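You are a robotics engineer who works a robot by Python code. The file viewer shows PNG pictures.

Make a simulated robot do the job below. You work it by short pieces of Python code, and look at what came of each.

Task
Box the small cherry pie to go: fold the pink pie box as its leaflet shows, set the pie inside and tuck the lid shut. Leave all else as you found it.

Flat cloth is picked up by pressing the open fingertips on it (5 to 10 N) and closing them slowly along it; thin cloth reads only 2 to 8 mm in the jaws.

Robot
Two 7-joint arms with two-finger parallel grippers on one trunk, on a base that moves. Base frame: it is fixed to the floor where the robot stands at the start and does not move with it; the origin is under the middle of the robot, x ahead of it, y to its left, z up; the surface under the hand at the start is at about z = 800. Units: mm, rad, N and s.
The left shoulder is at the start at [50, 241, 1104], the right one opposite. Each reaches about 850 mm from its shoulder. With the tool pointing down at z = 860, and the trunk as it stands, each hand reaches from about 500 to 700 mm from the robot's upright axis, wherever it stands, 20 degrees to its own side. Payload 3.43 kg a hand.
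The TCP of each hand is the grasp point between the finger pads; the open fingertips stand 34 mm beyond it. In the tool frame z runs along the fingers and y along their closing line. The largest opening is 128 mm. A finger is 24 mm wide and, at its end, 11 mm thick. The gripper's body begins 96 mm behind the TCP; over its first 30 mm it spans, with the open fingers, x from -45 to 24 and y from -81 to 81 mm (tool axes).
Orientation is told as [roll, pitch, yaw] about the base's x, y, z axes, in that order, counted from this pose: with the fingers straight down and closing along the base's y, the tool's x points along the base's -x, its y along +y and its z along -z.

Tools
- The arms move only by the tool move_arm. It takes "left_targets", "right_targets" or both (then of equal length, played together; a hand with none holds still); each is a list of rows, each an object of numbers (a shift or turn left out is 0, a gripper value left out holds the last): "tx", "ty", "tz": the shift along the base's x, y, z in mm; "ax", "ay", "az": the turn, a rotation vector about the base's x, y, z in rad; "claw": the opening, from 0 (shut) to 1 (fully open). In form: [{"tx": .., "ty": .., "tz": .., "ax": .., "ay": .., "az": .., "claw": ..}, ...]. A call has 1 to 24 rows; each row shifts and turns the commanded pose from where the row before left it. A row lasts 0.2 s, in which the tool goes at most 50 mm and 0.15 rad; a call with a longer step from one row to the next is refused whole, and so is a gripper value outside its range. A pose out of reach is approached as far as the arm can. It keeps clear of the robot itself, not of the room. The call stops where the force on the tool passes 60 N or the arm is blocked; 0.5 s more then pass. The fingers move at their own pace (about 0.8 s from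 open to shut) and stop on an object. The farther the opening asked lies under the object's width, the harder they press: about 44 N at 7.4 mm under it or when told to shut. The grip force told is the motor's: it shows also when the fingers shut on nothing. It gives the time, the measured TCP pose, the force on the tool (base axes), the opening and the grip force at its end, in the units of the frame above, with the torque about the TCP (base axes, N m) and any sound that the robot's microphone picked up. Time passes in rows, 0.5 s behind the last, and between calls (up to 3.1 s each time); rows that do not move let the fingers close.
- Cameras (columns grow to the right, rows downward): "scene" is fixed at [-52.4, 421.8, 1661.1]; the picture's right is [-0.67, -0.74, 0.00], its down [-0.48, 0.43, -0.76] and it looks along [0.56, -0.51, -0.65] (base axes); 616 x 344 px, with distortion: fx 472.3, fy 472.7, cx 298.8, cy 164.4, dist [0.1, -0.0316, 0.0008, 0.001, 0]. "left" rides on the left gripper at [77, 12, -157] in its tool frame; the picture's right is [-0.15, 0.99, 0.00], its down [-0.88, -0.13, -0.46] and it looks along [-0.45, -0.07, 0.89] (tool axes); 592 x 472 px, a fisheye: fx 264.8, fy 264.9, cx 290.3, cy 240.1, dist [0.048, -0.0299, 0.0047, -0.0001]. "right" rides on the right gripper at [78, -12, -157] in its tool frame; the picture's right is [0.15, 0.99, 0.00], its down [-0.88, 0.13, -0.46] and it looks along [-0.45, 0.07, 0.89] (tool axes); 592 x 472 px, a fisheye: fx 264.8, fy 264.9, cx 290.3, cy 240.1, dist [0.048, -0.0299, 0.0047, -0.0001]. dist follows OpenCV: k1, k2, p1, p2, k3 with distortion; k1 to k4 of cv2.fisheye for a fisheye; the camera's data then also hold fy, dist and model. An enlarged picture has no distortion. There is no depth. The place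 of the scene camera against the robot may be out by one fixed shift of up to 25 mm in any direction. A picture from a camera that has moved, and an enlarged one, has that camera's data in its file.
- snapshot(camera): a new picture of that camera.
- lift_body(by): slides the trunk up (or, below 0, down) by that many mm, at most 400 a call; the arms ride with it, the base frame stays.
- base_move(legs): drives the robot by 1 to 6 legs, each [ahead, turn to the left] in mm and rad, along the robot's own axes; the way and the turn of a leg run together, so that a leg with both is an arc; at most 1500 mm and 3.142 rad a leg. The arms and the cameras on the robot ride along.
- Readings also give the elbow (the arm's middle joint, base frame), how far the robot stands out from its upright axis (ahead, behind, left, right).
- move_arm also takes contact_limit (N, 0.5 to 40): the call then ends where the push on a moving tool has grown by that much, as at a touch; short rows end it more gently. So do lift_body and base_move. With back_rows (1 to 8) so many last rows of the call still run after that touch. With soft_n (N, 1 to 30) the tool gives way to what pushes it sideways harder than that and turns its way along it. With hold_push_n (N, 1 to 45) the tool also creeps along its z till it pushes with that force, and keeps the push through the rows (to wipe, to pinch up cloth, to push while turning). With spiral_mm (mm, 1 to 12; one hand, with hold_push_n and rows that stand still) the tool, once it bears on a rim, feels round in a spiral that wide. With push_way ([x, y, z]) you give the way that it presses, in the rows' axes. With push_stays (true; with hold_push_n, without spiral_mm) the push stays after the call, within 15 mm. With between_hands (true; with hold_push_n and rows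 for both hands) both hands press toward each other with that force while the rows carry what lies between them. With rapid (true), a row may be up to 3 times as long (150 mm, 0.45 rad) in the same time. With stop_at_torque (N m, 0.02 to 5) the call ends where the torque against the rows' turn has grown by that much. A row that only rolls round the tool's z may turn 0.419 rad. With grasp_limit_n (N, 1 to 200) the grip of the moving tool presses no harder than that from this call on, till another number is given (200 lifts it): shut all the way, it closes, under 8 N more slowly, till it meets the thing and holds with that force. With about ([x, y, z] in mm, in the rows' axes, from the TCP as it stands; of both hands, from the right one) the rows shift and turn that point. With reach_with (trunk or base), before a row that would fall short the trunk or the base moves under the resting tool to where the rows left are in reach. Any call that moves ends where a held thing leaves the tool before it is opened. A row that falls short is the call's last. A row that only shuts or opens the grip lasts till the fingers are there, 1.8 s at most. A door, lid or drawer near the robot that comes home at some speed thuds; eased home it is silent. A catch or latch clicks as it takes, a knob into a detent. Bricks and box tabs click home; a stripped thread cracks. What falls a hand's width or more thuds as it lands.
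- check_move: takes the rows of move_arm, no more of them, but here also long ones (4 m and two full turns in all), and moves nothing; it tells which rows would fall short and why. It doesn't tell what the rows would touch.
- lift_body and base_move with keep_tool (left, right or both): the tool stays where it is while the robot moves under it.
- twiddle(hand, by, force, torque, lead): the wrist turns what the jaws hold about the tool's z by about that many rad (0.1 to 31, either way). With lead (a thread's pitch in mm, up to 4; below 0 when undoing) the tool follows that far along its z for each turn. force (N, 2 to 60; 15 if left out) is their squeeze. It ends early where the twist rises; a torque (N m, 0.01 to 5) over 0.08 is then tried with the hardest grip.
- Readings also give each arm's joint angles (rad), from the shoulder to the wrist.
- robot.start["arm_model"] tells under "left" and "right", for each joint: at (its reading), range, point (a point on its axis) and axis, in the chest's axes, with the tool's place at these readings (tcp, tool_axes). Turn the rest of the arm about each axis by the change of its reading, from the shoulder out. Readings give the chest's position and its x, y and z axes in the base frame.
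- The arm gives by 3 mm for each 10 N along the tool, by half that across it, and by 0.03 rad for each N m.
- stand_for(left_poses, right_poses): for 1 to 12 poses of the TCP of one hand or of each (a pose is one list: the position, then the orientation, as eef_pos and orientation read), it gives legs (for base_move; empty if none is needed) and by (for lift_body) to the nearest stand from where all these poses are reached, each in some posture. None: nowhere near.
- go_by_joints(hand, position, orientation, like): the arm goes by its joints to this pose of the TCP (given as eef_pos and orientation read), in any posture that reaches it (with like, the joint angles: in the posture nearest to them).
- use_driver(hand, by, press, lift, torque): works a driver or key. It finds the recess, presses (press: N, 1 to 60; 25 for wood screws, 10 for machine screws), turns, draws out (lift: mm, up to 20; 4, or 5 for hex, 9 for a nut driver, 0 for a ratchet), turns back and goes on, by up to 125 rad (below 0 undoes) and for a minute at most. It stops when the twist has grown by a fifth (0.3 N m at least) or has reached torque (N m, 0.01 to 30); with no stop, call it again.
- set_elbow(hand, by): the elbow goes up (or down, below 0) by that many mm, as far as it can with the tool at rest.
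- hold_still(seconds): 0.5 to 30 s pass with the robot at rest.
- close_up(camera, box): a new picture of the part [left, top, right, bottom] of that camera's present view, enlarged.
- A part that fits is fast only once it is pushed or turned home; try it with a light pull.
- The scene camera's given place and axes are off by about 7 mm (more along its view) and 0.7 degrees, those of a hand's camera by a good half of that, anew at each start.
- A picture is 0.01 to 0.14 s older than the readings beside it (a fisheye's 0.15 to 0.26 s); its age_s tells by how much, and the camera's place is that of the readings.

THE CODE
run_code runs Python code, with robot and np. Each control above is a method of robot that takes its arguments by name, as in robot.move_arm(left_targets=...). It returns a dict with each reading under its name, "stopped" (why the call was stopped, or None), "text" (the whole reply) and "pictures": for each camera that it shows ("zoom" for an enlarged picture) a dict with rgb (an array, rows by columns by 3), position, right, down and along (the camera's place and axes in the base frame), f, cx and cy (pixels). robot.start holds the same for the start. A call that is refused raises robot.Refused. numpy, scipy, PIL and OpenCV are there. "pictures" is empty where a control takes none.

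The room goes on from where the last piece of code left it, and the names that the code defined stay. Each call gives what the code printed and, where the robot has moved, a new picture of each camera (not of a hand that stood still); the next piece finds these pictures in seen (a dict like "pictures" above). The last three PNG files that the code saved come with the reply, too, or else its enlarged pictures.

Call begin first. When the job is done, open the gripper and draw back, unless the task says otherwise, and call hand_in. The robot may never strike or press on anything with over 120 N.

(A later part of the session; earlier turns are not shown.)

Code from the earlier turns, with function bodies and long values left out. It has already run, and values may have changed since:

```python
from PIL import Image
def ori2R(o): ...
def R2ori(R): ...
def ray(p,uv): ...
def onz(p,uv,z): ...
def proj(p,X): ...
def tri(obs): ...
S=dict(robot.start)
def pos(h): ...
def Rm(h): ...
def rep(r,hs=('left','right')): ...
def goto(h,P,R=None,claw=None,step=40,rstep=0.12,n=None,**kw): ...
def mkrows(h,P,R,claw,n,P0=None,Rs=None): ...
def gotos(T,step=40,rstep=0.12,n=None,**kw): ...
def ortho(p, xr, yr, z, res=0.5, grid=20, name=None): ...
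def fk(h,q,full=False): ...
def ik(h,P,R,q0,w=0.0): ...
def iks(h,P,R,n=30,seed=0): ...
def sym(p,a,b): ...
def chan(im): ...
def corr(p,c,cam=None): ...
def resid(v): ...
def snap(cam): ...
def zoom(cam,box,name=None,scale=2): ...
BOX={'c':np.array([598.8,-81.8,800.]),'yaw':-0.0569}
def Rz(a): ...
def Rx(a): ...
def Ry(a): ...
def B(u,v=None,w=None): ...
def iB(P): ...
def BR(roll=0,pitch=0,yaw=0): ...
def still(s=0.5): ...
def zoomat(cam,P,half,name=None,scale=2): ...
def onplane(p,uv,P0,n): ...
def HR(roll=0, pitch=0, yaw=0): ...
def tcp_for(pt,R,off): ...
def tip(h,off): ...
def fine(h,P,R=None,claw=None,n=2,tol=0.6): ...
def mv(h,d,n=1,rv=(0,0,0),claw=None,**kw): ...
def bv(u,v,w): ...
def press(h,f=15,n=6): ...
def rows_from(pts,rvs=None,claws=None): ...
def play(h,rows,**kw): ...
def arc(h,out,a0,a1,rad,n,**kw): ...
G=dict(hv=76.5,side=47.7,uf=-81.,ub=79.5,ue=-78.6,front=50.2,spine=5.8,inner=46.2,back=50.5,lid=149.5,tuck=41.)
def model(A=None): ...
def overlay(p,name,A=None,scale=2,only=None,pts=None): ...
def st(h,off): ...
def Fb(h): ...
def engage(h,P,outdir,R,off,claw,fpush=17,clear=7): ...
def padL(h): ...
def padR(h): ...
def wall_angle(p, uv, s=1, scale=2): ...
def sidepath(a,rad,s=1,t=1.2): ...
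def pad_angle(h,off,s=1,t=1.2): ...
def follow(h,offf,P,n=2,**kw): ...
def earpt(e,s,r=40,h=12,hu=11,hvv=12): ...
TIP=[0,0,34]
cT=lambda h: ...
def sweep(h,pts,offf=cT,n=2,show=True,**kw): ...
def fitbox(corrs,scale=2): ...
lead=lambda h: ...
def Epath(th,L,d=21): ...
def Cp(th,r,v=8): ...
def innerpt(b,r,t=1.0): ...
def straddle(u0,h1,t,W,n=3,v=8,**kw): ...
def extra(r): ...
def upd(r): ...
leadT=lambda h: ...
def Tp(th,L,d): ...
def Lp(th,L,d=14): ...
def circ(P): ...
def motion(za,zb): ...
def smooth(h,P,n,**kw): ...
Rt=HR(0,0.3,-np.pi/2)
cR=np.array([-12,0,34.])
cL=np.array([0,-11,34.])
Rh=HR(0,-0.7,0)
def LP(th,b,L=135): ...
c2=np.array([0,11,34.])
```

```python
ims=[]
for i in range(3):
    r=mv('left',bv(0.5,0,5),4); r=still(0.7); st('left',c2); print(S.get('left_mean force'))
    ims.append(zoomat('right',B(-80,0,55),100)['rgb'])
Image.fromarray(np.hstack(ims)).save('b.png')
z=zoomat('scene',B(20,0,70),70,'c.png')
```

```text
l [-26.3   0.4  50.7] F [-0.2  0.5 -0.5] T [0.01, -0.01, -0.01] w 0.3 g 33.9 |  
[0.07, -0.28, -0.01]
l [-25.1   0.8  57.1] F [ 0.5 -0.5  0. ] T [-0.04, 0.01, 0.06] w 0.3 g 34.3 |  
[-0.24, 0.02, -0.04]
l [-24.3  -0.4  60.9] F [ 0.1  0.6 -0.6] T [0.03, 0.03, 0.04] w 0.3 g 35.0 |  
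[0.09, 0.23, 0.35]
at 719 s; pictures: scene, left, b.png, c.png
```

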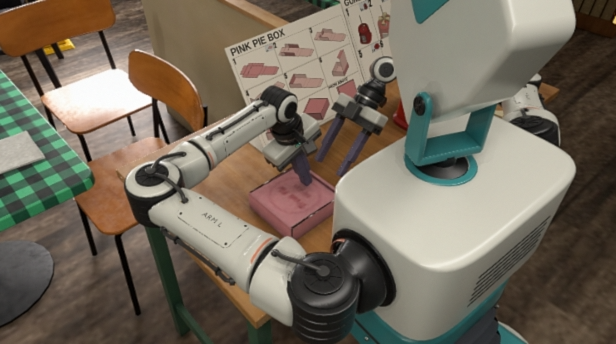

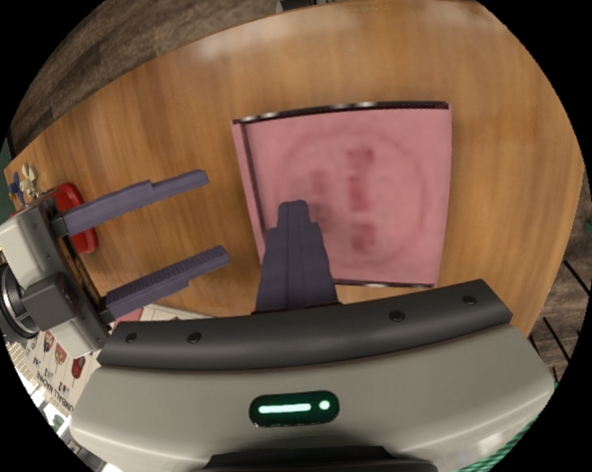

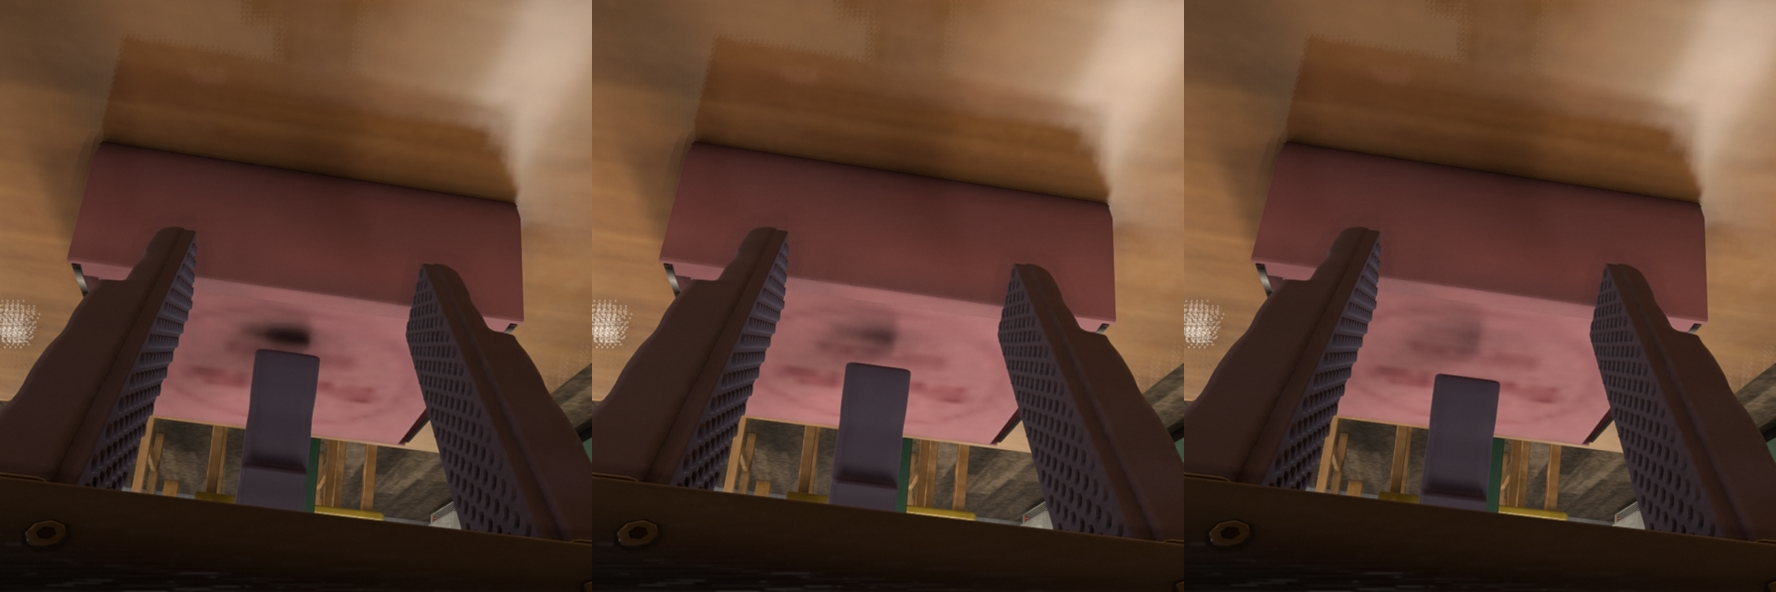

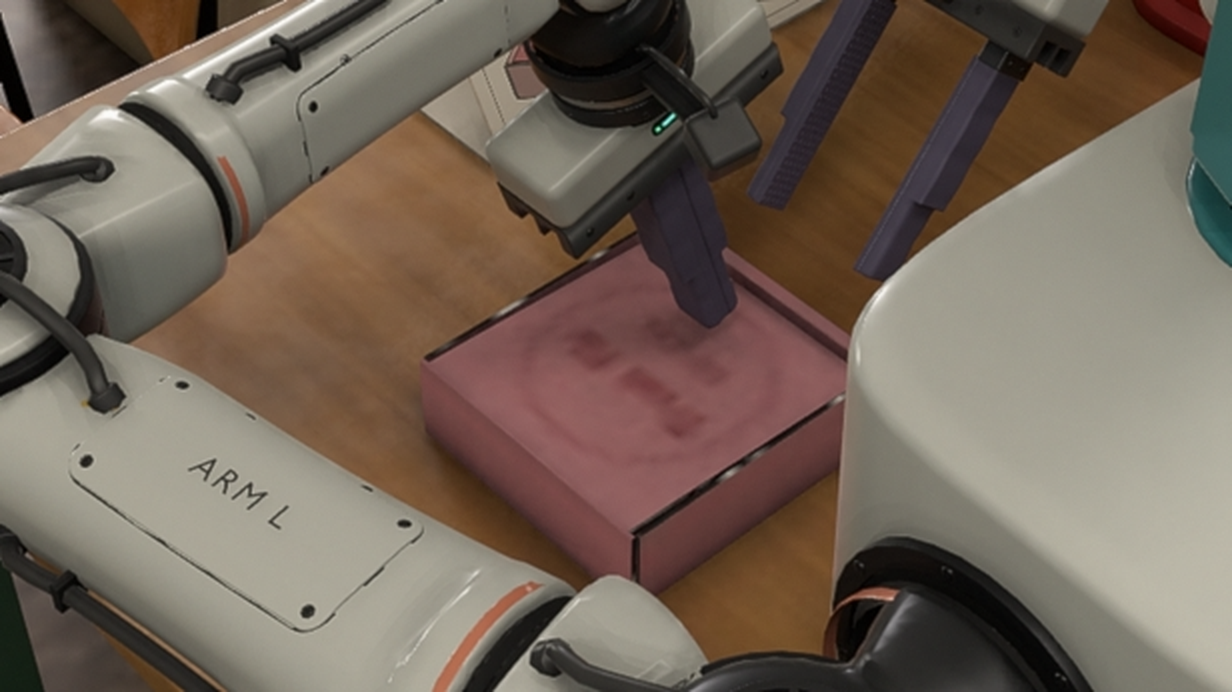

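```python
r=goto('left',tcp_for(B(40,0,130),Rt,cL),Rt,step=15)
r=goto('right',tcp_for(B(-135,0,100),Rh,cR),Rh,claw=1,step=15); still(1)
za=zoomat('scene',B(0,0,30),55)
still(20)
zb=zoomat('scene',B(0,0,30),55)
Image.fromarray(np.vstack([za['rgb'],zb['rgb']])).resize((924,1038),Image.LANCZOS).save('c.png')
A={'b':87.5,'lid':95,'tk':87}
z=zoomat('left',B(0,0,40),100,'a.png')
z=zoomat('right',B(-30,0,40),90,'b.png')
```

```text
at 744 s; pictures: scene, right, left, c.png, a.png, b.png
```

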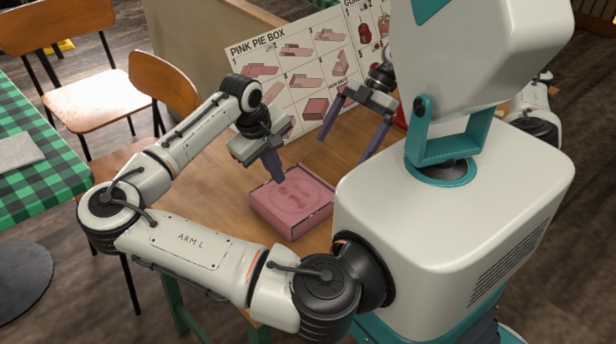

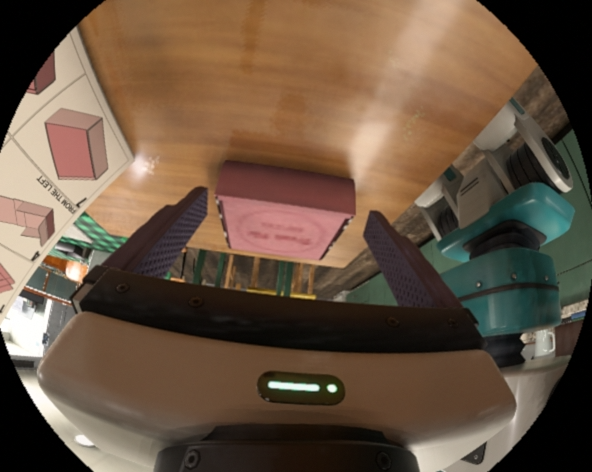

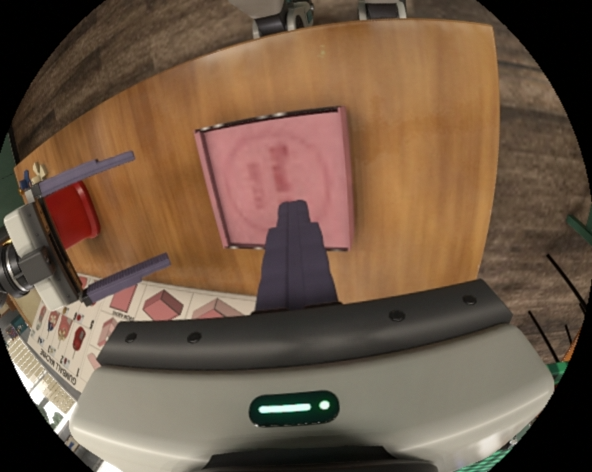

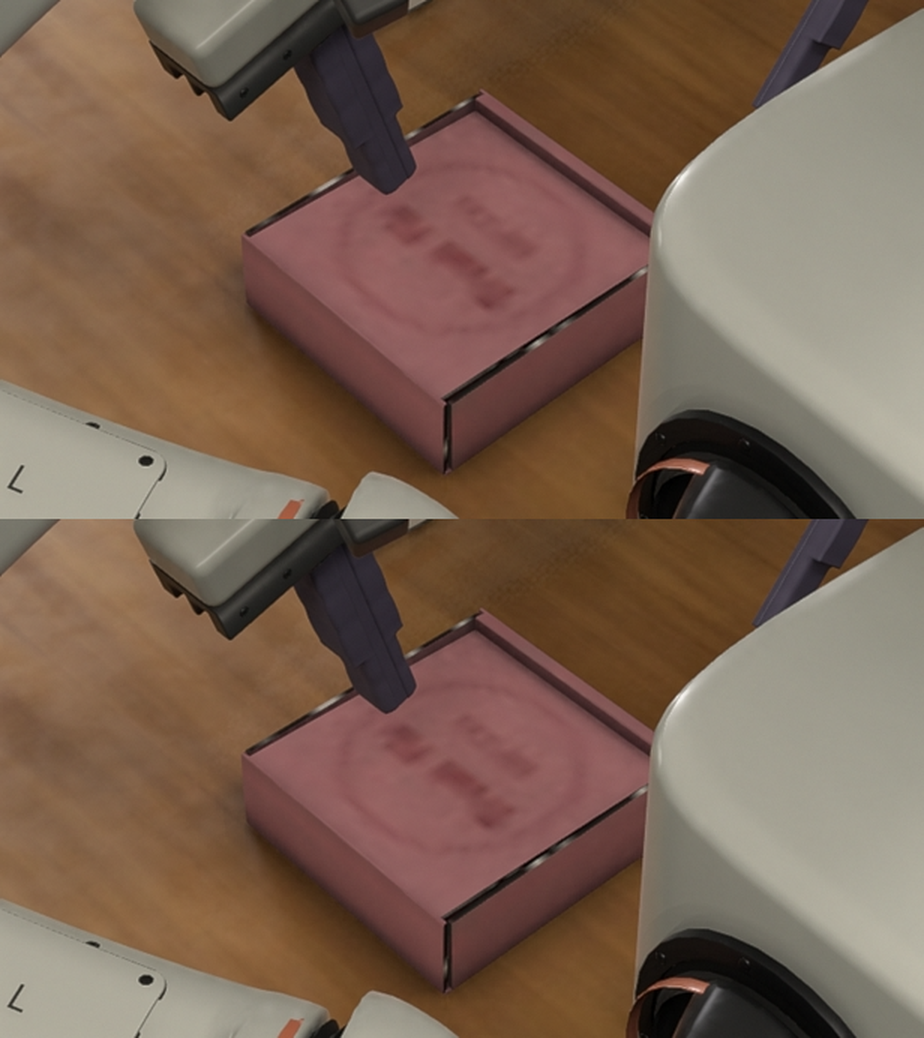

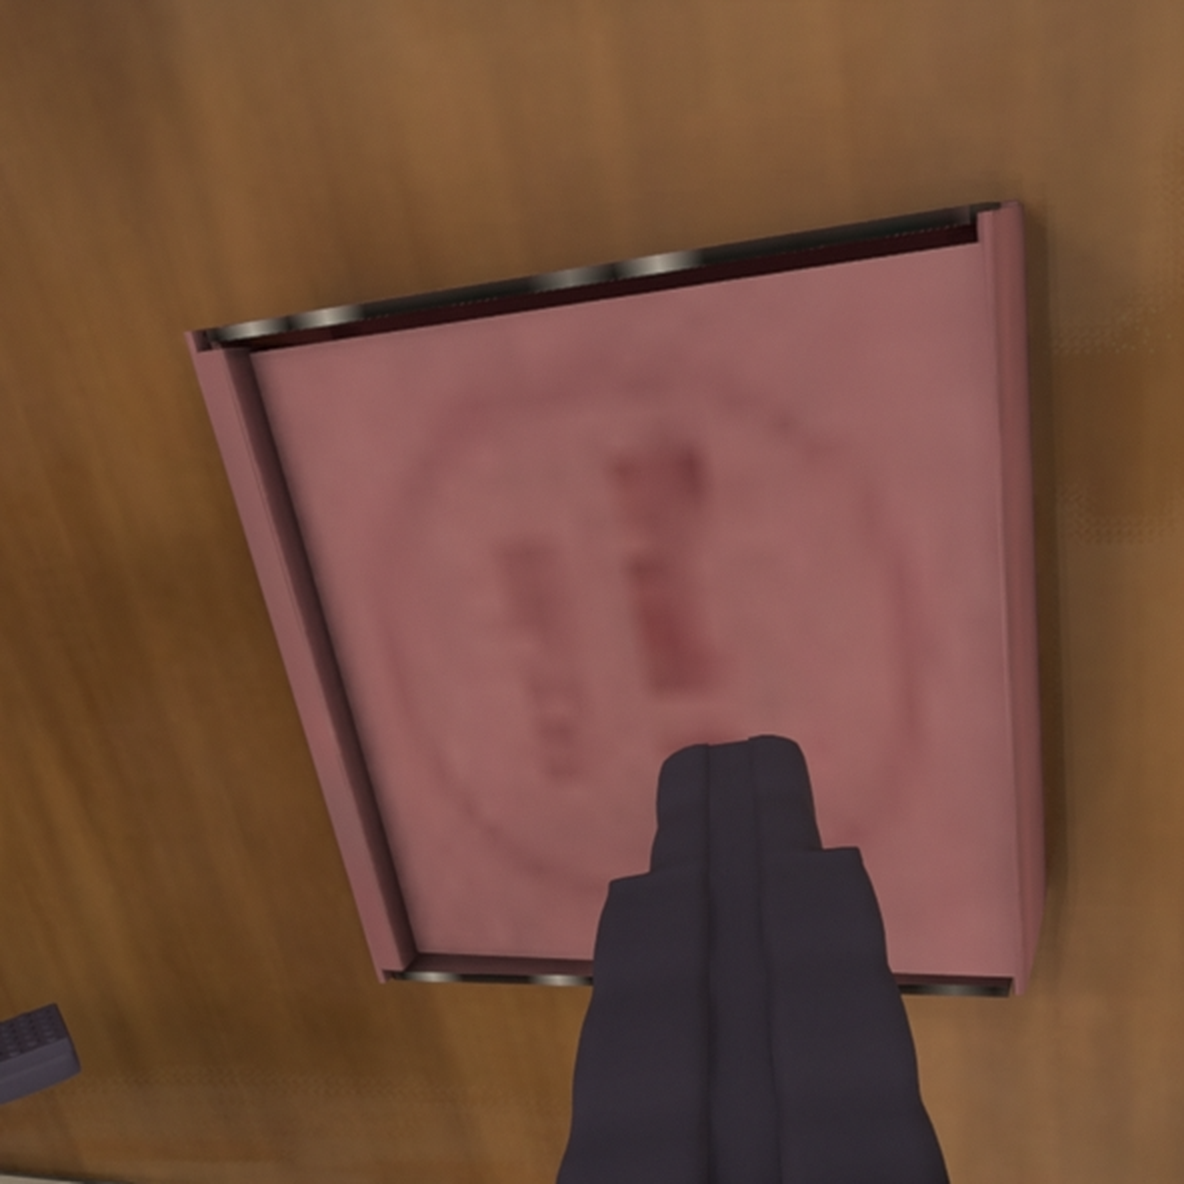

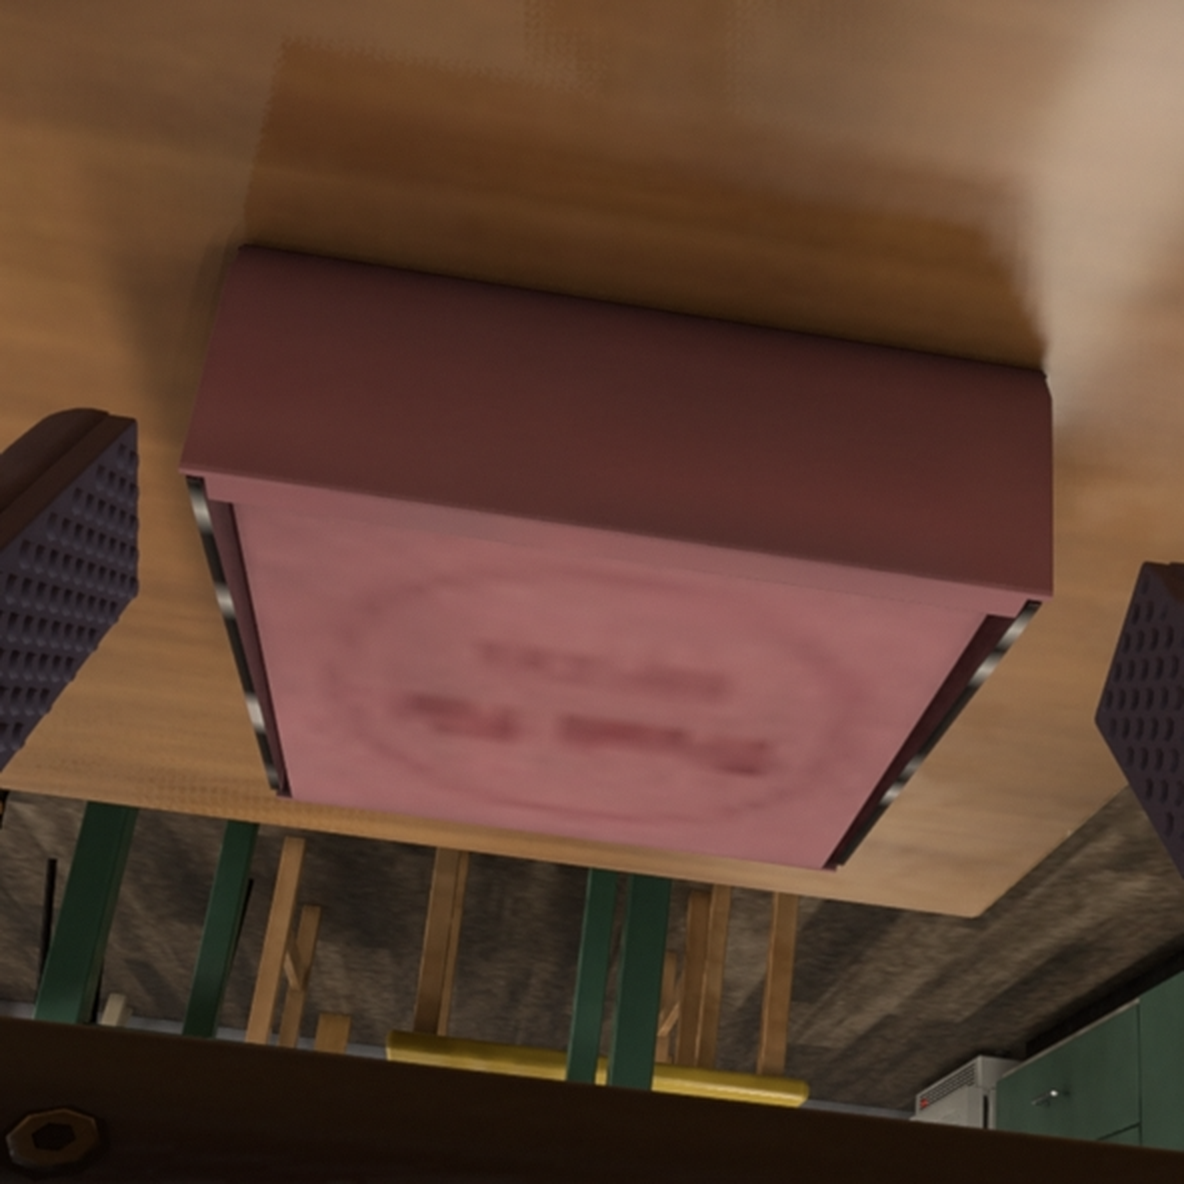

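```python
print(G)
zl=zoomat('left',B(0,0,40),100)
def hu(p,uv,u0):
    o,d=ray(p,np.array([uv],float)) if False else (None,None)
for A,n in (({'b':88,'lid':95,'tk':87},'a.png'),):
    overlay(zl,n,A,only=['lid','back','spine','sideL','sideR'])
zs=zoomat('scene',B(-30,-20,40),35); overlay(zs,'b.png',A,only=['lid','back','spine','sideL','sideR'])
z=zoom('scene',[250,85,345,150],'c.png')
```

```text
{'hv': 76.5, 'side': 47.7, 'uf': -81.0, 'ub': 79.5, 'ue': -78.6, 'front': 50.2, 'spine': 5.8, 'inner': 46.2, 'back': 50.8, 'lid': 154.5, 'tuck': 39.5}
at 744 s; pictures: a.png, b.png, c.png
```

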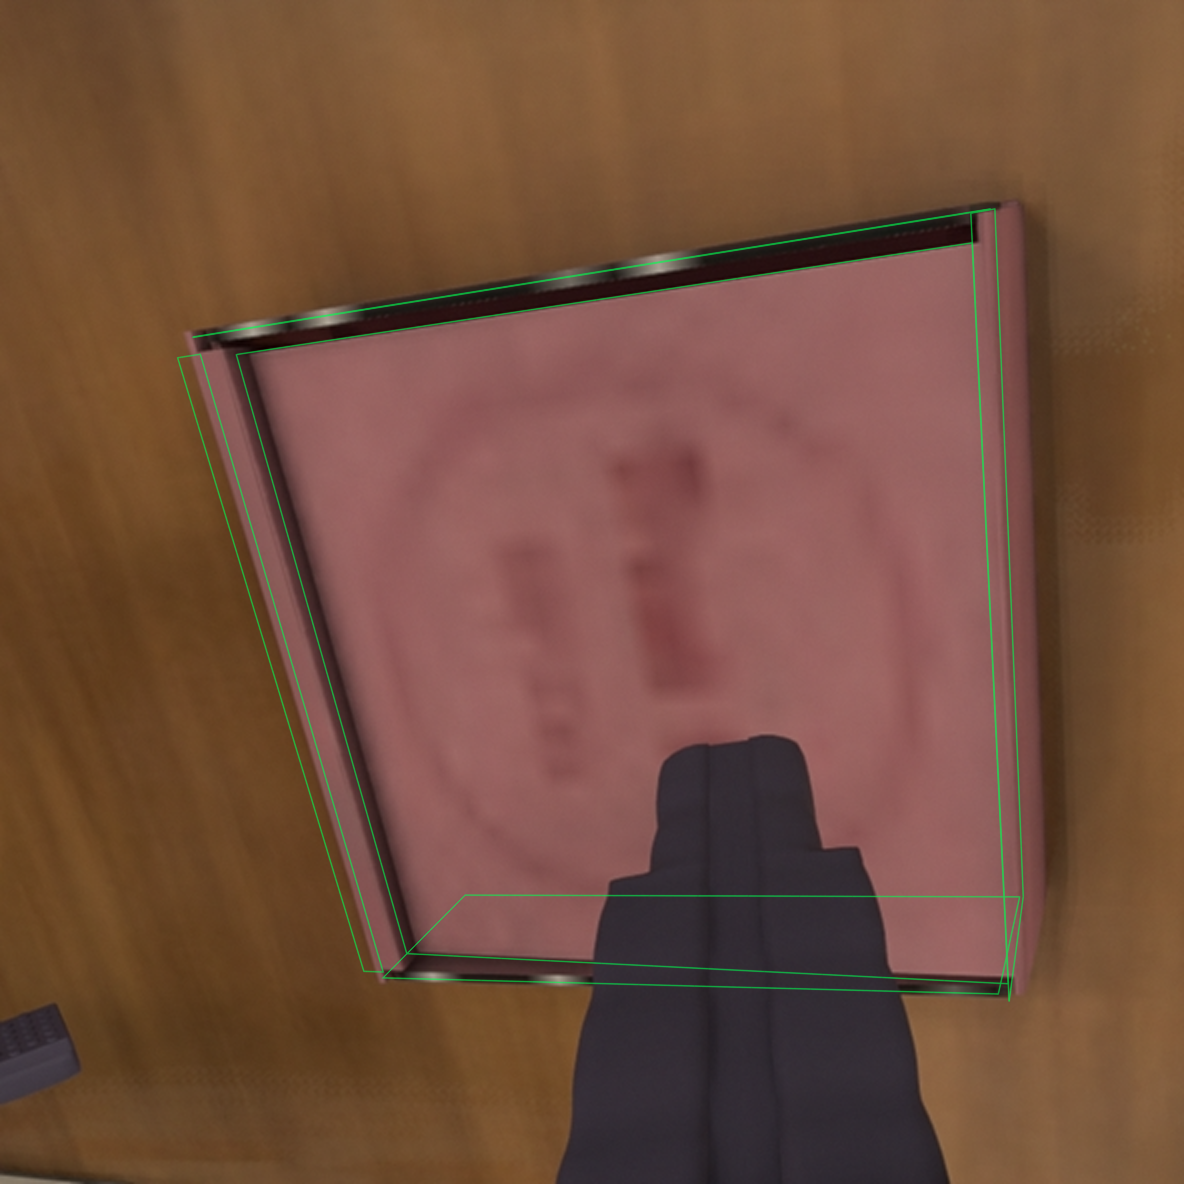

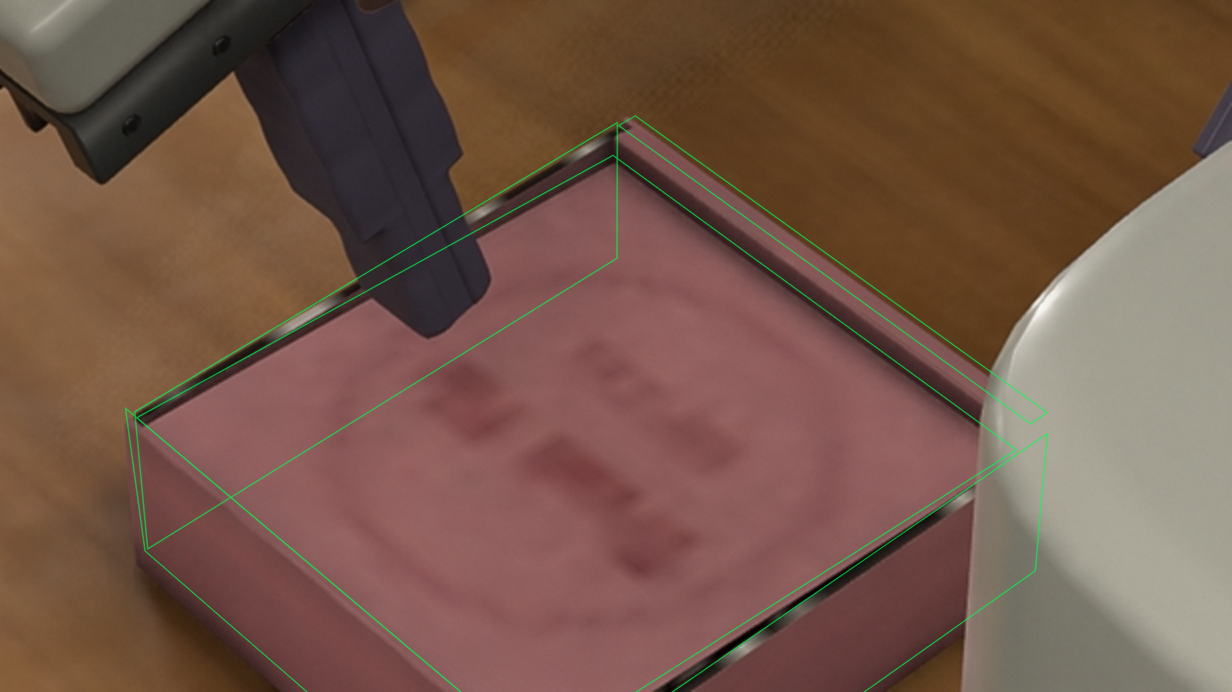

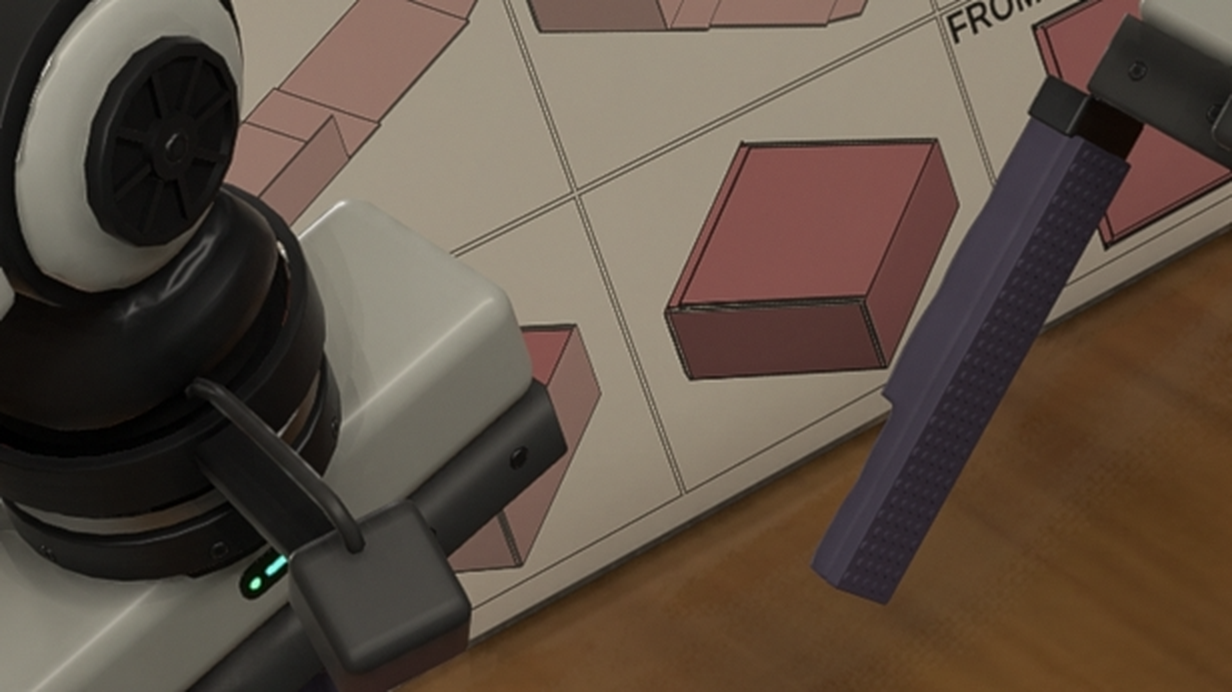

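```python
BOX['c']=B(2.7,0,0)
Rv=HR(0,0,0)
r=goto('left',tcp_for(B(78,0,90),Rt,c2),Rt,step=15)
r=goto('right',tcp_for(B(-100,0,105),HR(0,-0.3,0),TIP),HR(0,-0.3,0),claw=0.5,step=15,rstep=0.08)
r=goto('right',tcp_for(B(-72,0,64),Rv,TIP),Rv,step=12,rstep=0.06); still(); st('right',TIP)
r=mv('right',[0,0,-18],12,contact_limit=2.5); still(1); st('right',TIP); print(S.get('right_mean force'))
r=goto('left',tcp_for(B(78,0,62),Rt,c2),Rt,step=8); still(); st('left',c2)
z=zoomat('scene',B(0,0,40),55,'c.png')
z=zoomat('left',B(0,0,40),130,'a.png')
```

```text
r [-71.6   0.9  63. ] F [-0.1 -0.7 -0.9] T [0.0, -0.02, -0.01] w 74.7 g 0.1 |  
r [-71.5   0.3  51.9] F [-0.3 -0.1  0.5] T [0.03, 0.01, 0.04] w 68.4 g 0.1 |  
[0.09, 0.22, -0.11]
l [77.3  0.8 60.6] F [-0.3  0.  -0.5] T [0.04, 0.0, 0.0] w 0.3 g 34.3 |
at 756 s; pictures: scene, right, left, c.png, a.png
```

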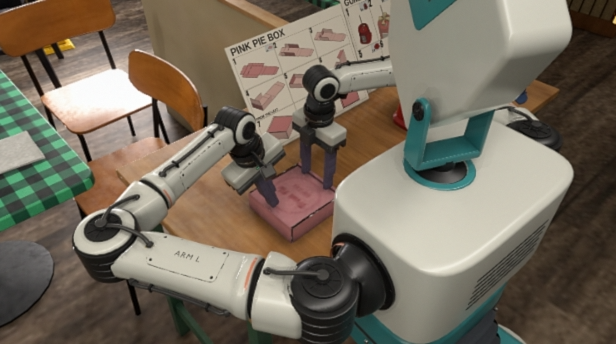

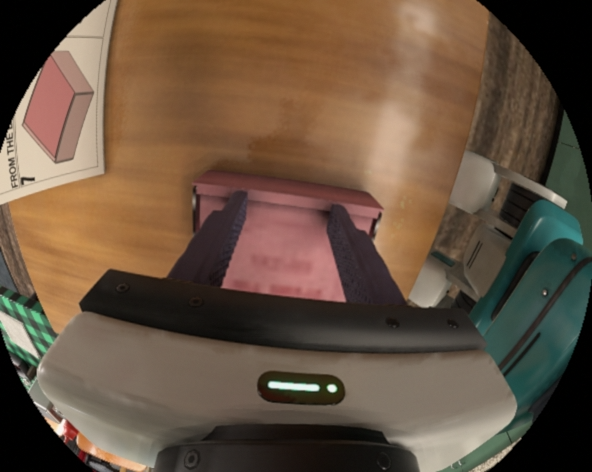

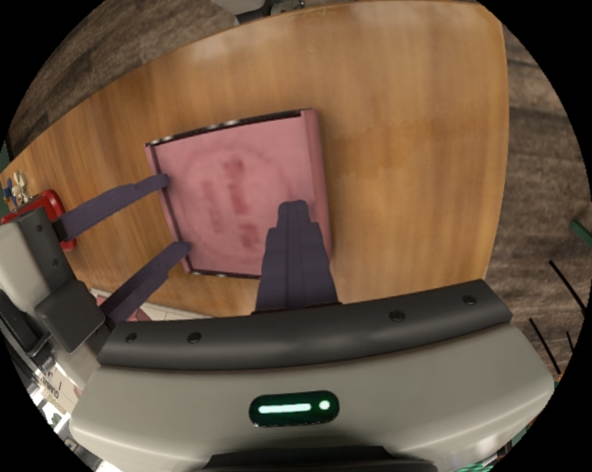

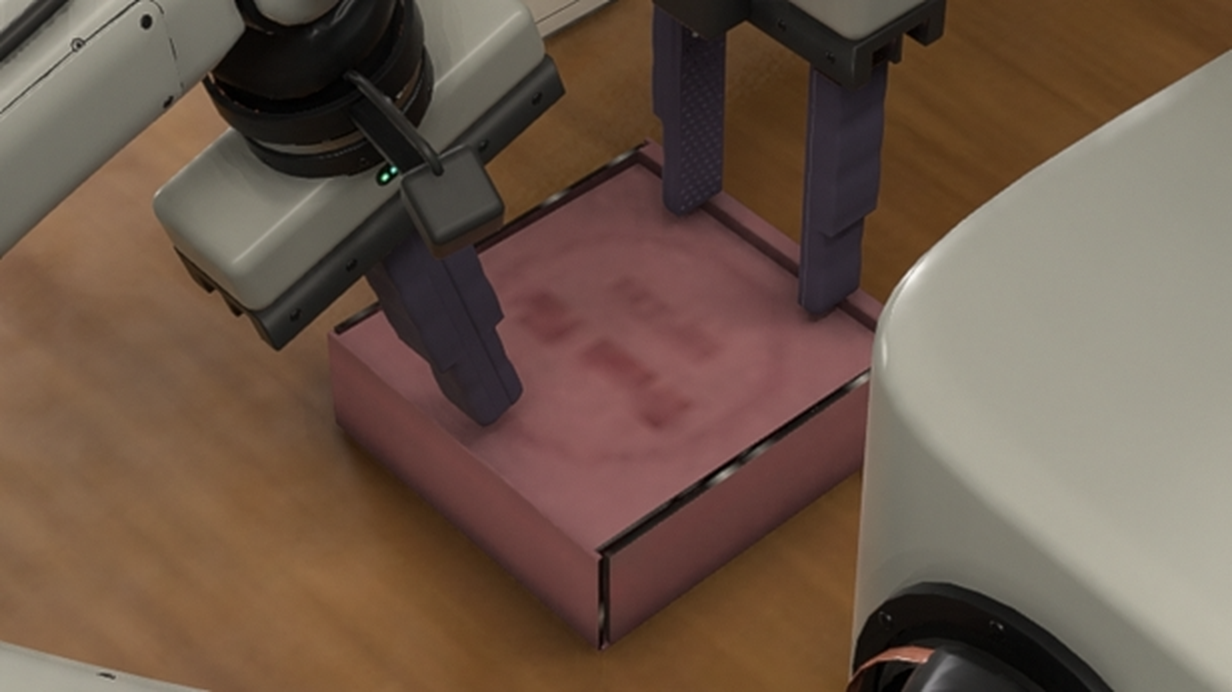

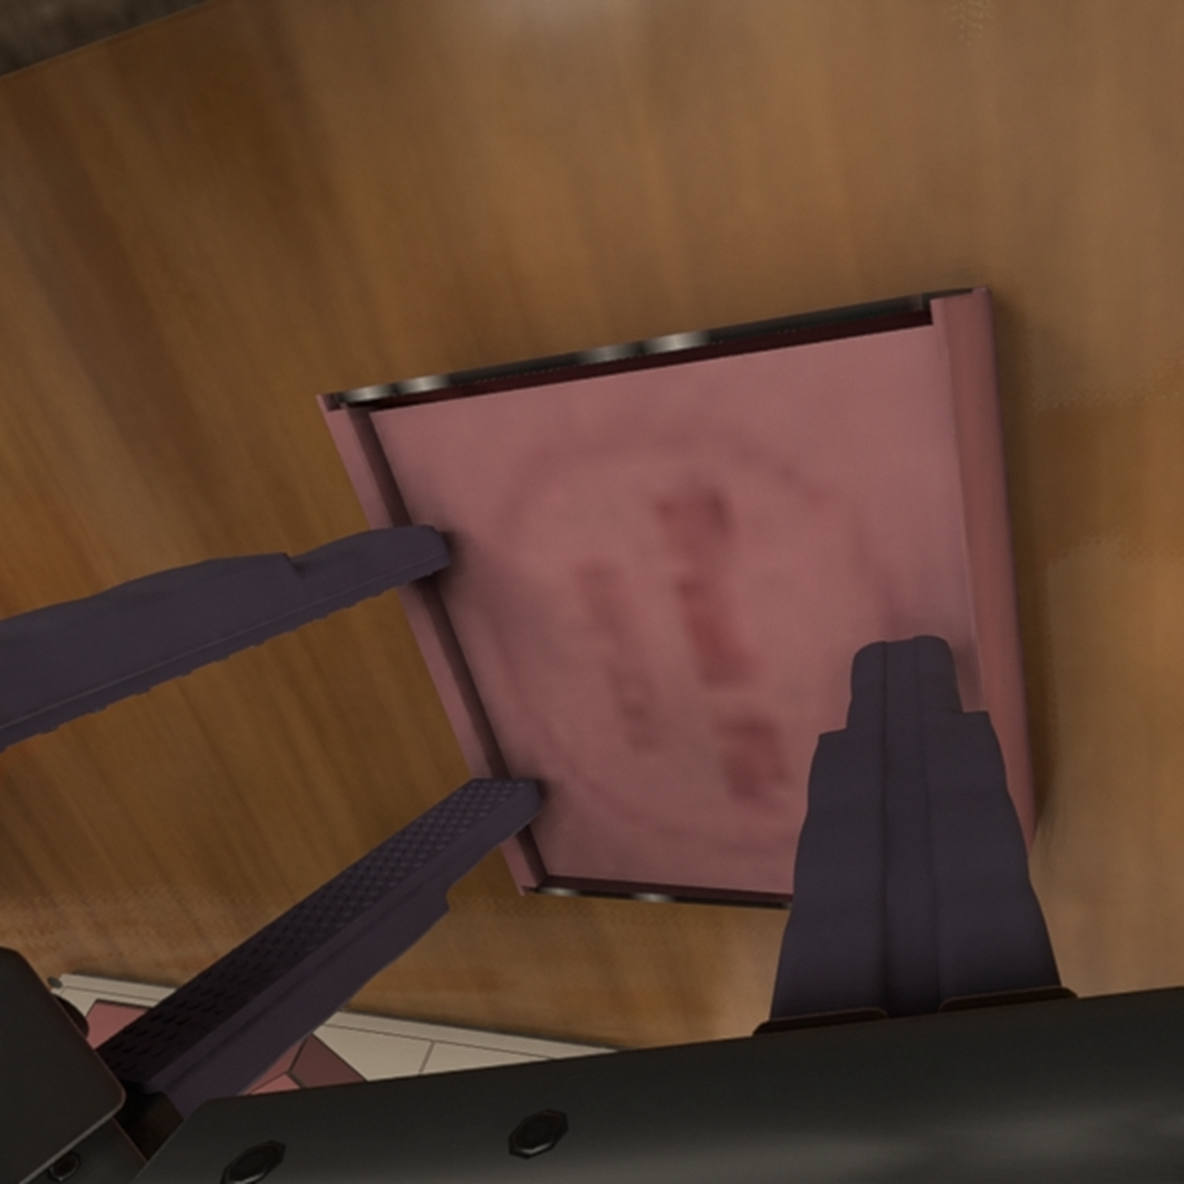

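```python
r=mv('right',[0,0,-1.8],2); still(1); st('right',TIP); print(S.get('right_mean force'))
r=mv('left',bv(2.5,0,0),2)
r=mv('left',[0,0,-12],12,contact_limit=2.5); print(r['stopped']); still(1); st('left',c2); print(S.get('left_mean force'))
for i in range(3):
    if S['left_mean force'][2]>3: break
    r=mv('left',[0,0,-1],1); still(1); st('left',c2); print(S.get('left_mean force'))
ims=[zoomat('scene',B(0,0,40),45)['rgb']]
for i in range(3):
    r=mv('left',bv(2,0,0),3); still(1); st('left',c2); print(S.get('left_mean force'),S.get('right_mean force'))
    ims.append(zoomat('scene',B(0,0,40),45)['rgb'])
Image.fromarray(np.vstack([np.hstack(ims[:2]),np.hstack(ims[2:])])).save('c.png')
z=zoomat('left',B(0,0,40),130,'a.png')
```

```text
r [-71.4   0.2  51.6] F [0.  0.1 4.9] T [-0.06, -0.01, 0.03] w 64.3 g 0.1 |  
[0.1, -0.32, 4.42]
None
l [80.5 -0.5 50.5] F [-1.  -0.5  1.5] T [0.01, -0.03, -0.03] w 0.3 g 34.3 |  
[0.48, 0.22, 1.91]
l [80.4 -0.4 50.4] F [-0.9 -0.1  4.8] T [-0.01, 0.02, 0.04] w 0.3 g 34.1 |  
[0.49, 0.15, 4.03]
l [81.5  0.1 50.6] F [ 0.1 -0.6  4.4] T [-0.01, -0.05, -0.03] w 0.3 g 33.9 |  
[0.31, -0.59, 4.1] [0.25, -0.01, 4.02]
l [83.6 -0.9 49.3] F [-0.  -0.6  3.3] T [0.01, -0.01, 0.01] w 0.3 g 34.0 |  
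[0.63, -0.74, 3.93] [0.12, -0.22, 4.09]
l [85.3 -0.9 50.9] F [-0.7 -1.2  4.2] T [0.0, -0.06, -0.02] w 0.3 g 33.9 |  
[1.37, -0.79, 3.86] [0.0, -0.14, 4.26]
at 768 s; pictures: scene, left, c.png, a.png
```

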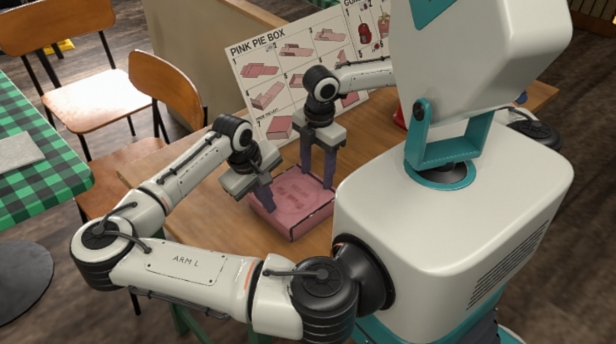

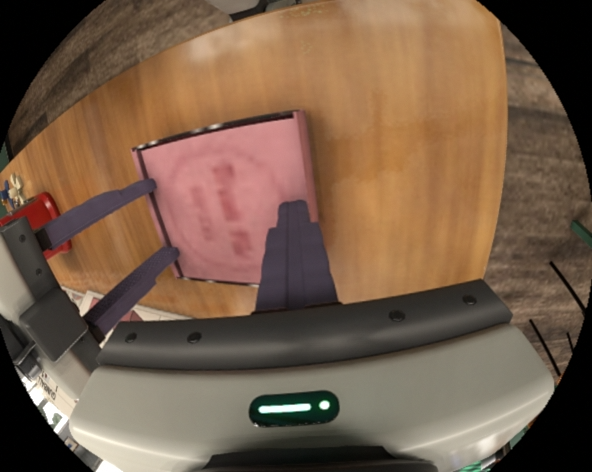

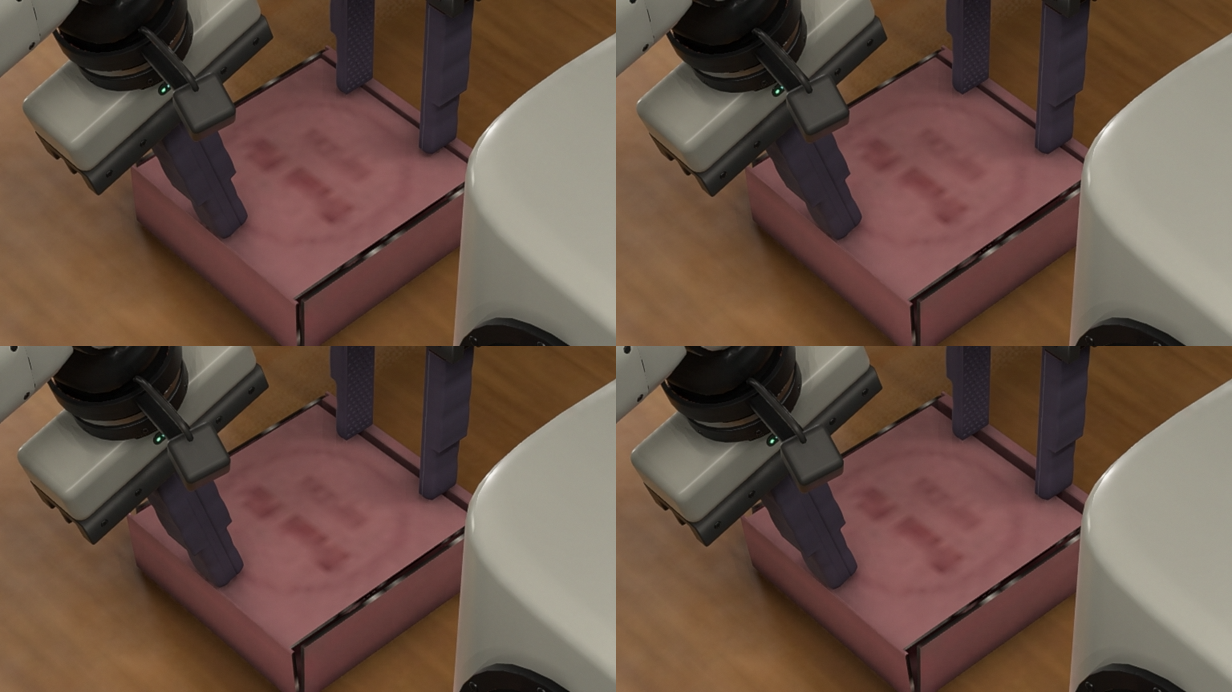

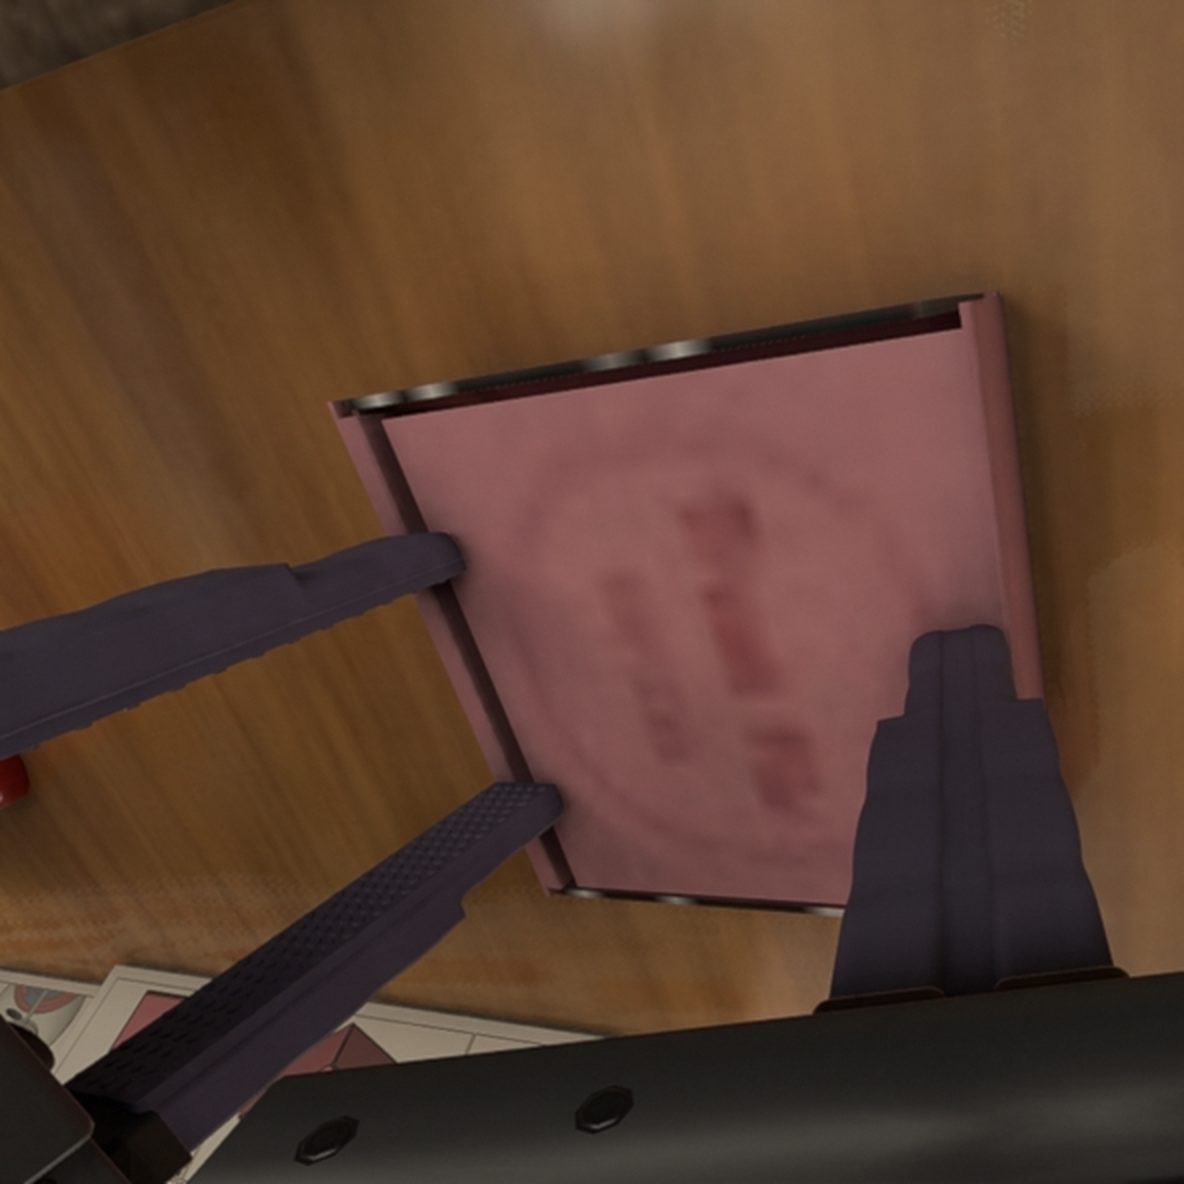

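```python
ims=[zoomat('scene',B(-45,0,48),30)['rgb']]
r=mv('left',bv(-6,0,0.3),6); still(1); st('left',c2); print(S.get('left_mean force'),S.get('right_mean force'))
for i in range(3):
    if S['left_mean force'][1]>1.2: break
    r=mv('left',bv(-1.2,0,0),2); still(1); st('left',c2); print(S.get('left_mean force'),S.get('right_mean force'))
ims.append(zoomat('scene',B(-45,0,48),30)['rgb'])
im=Image.fromarray(np.vstack(ims)); im.resize((int(im.width*1.6),int(im.height*1.6)),Image.LANCZOS).save('c.png')
z=zoomat('left',B(0,0,40),130,'a.png')
```

```text
l [81.1 -1.3 50. ] F [1.7 0.8 3.5] T [0.05, -0.02, -0.07] w 0.3 g 34.6 |  
[0.06, 1.35, 4.51] [0.31, -0.55, 3.76]
at 771 s; pictures: scene, left, c.png, a.png
```

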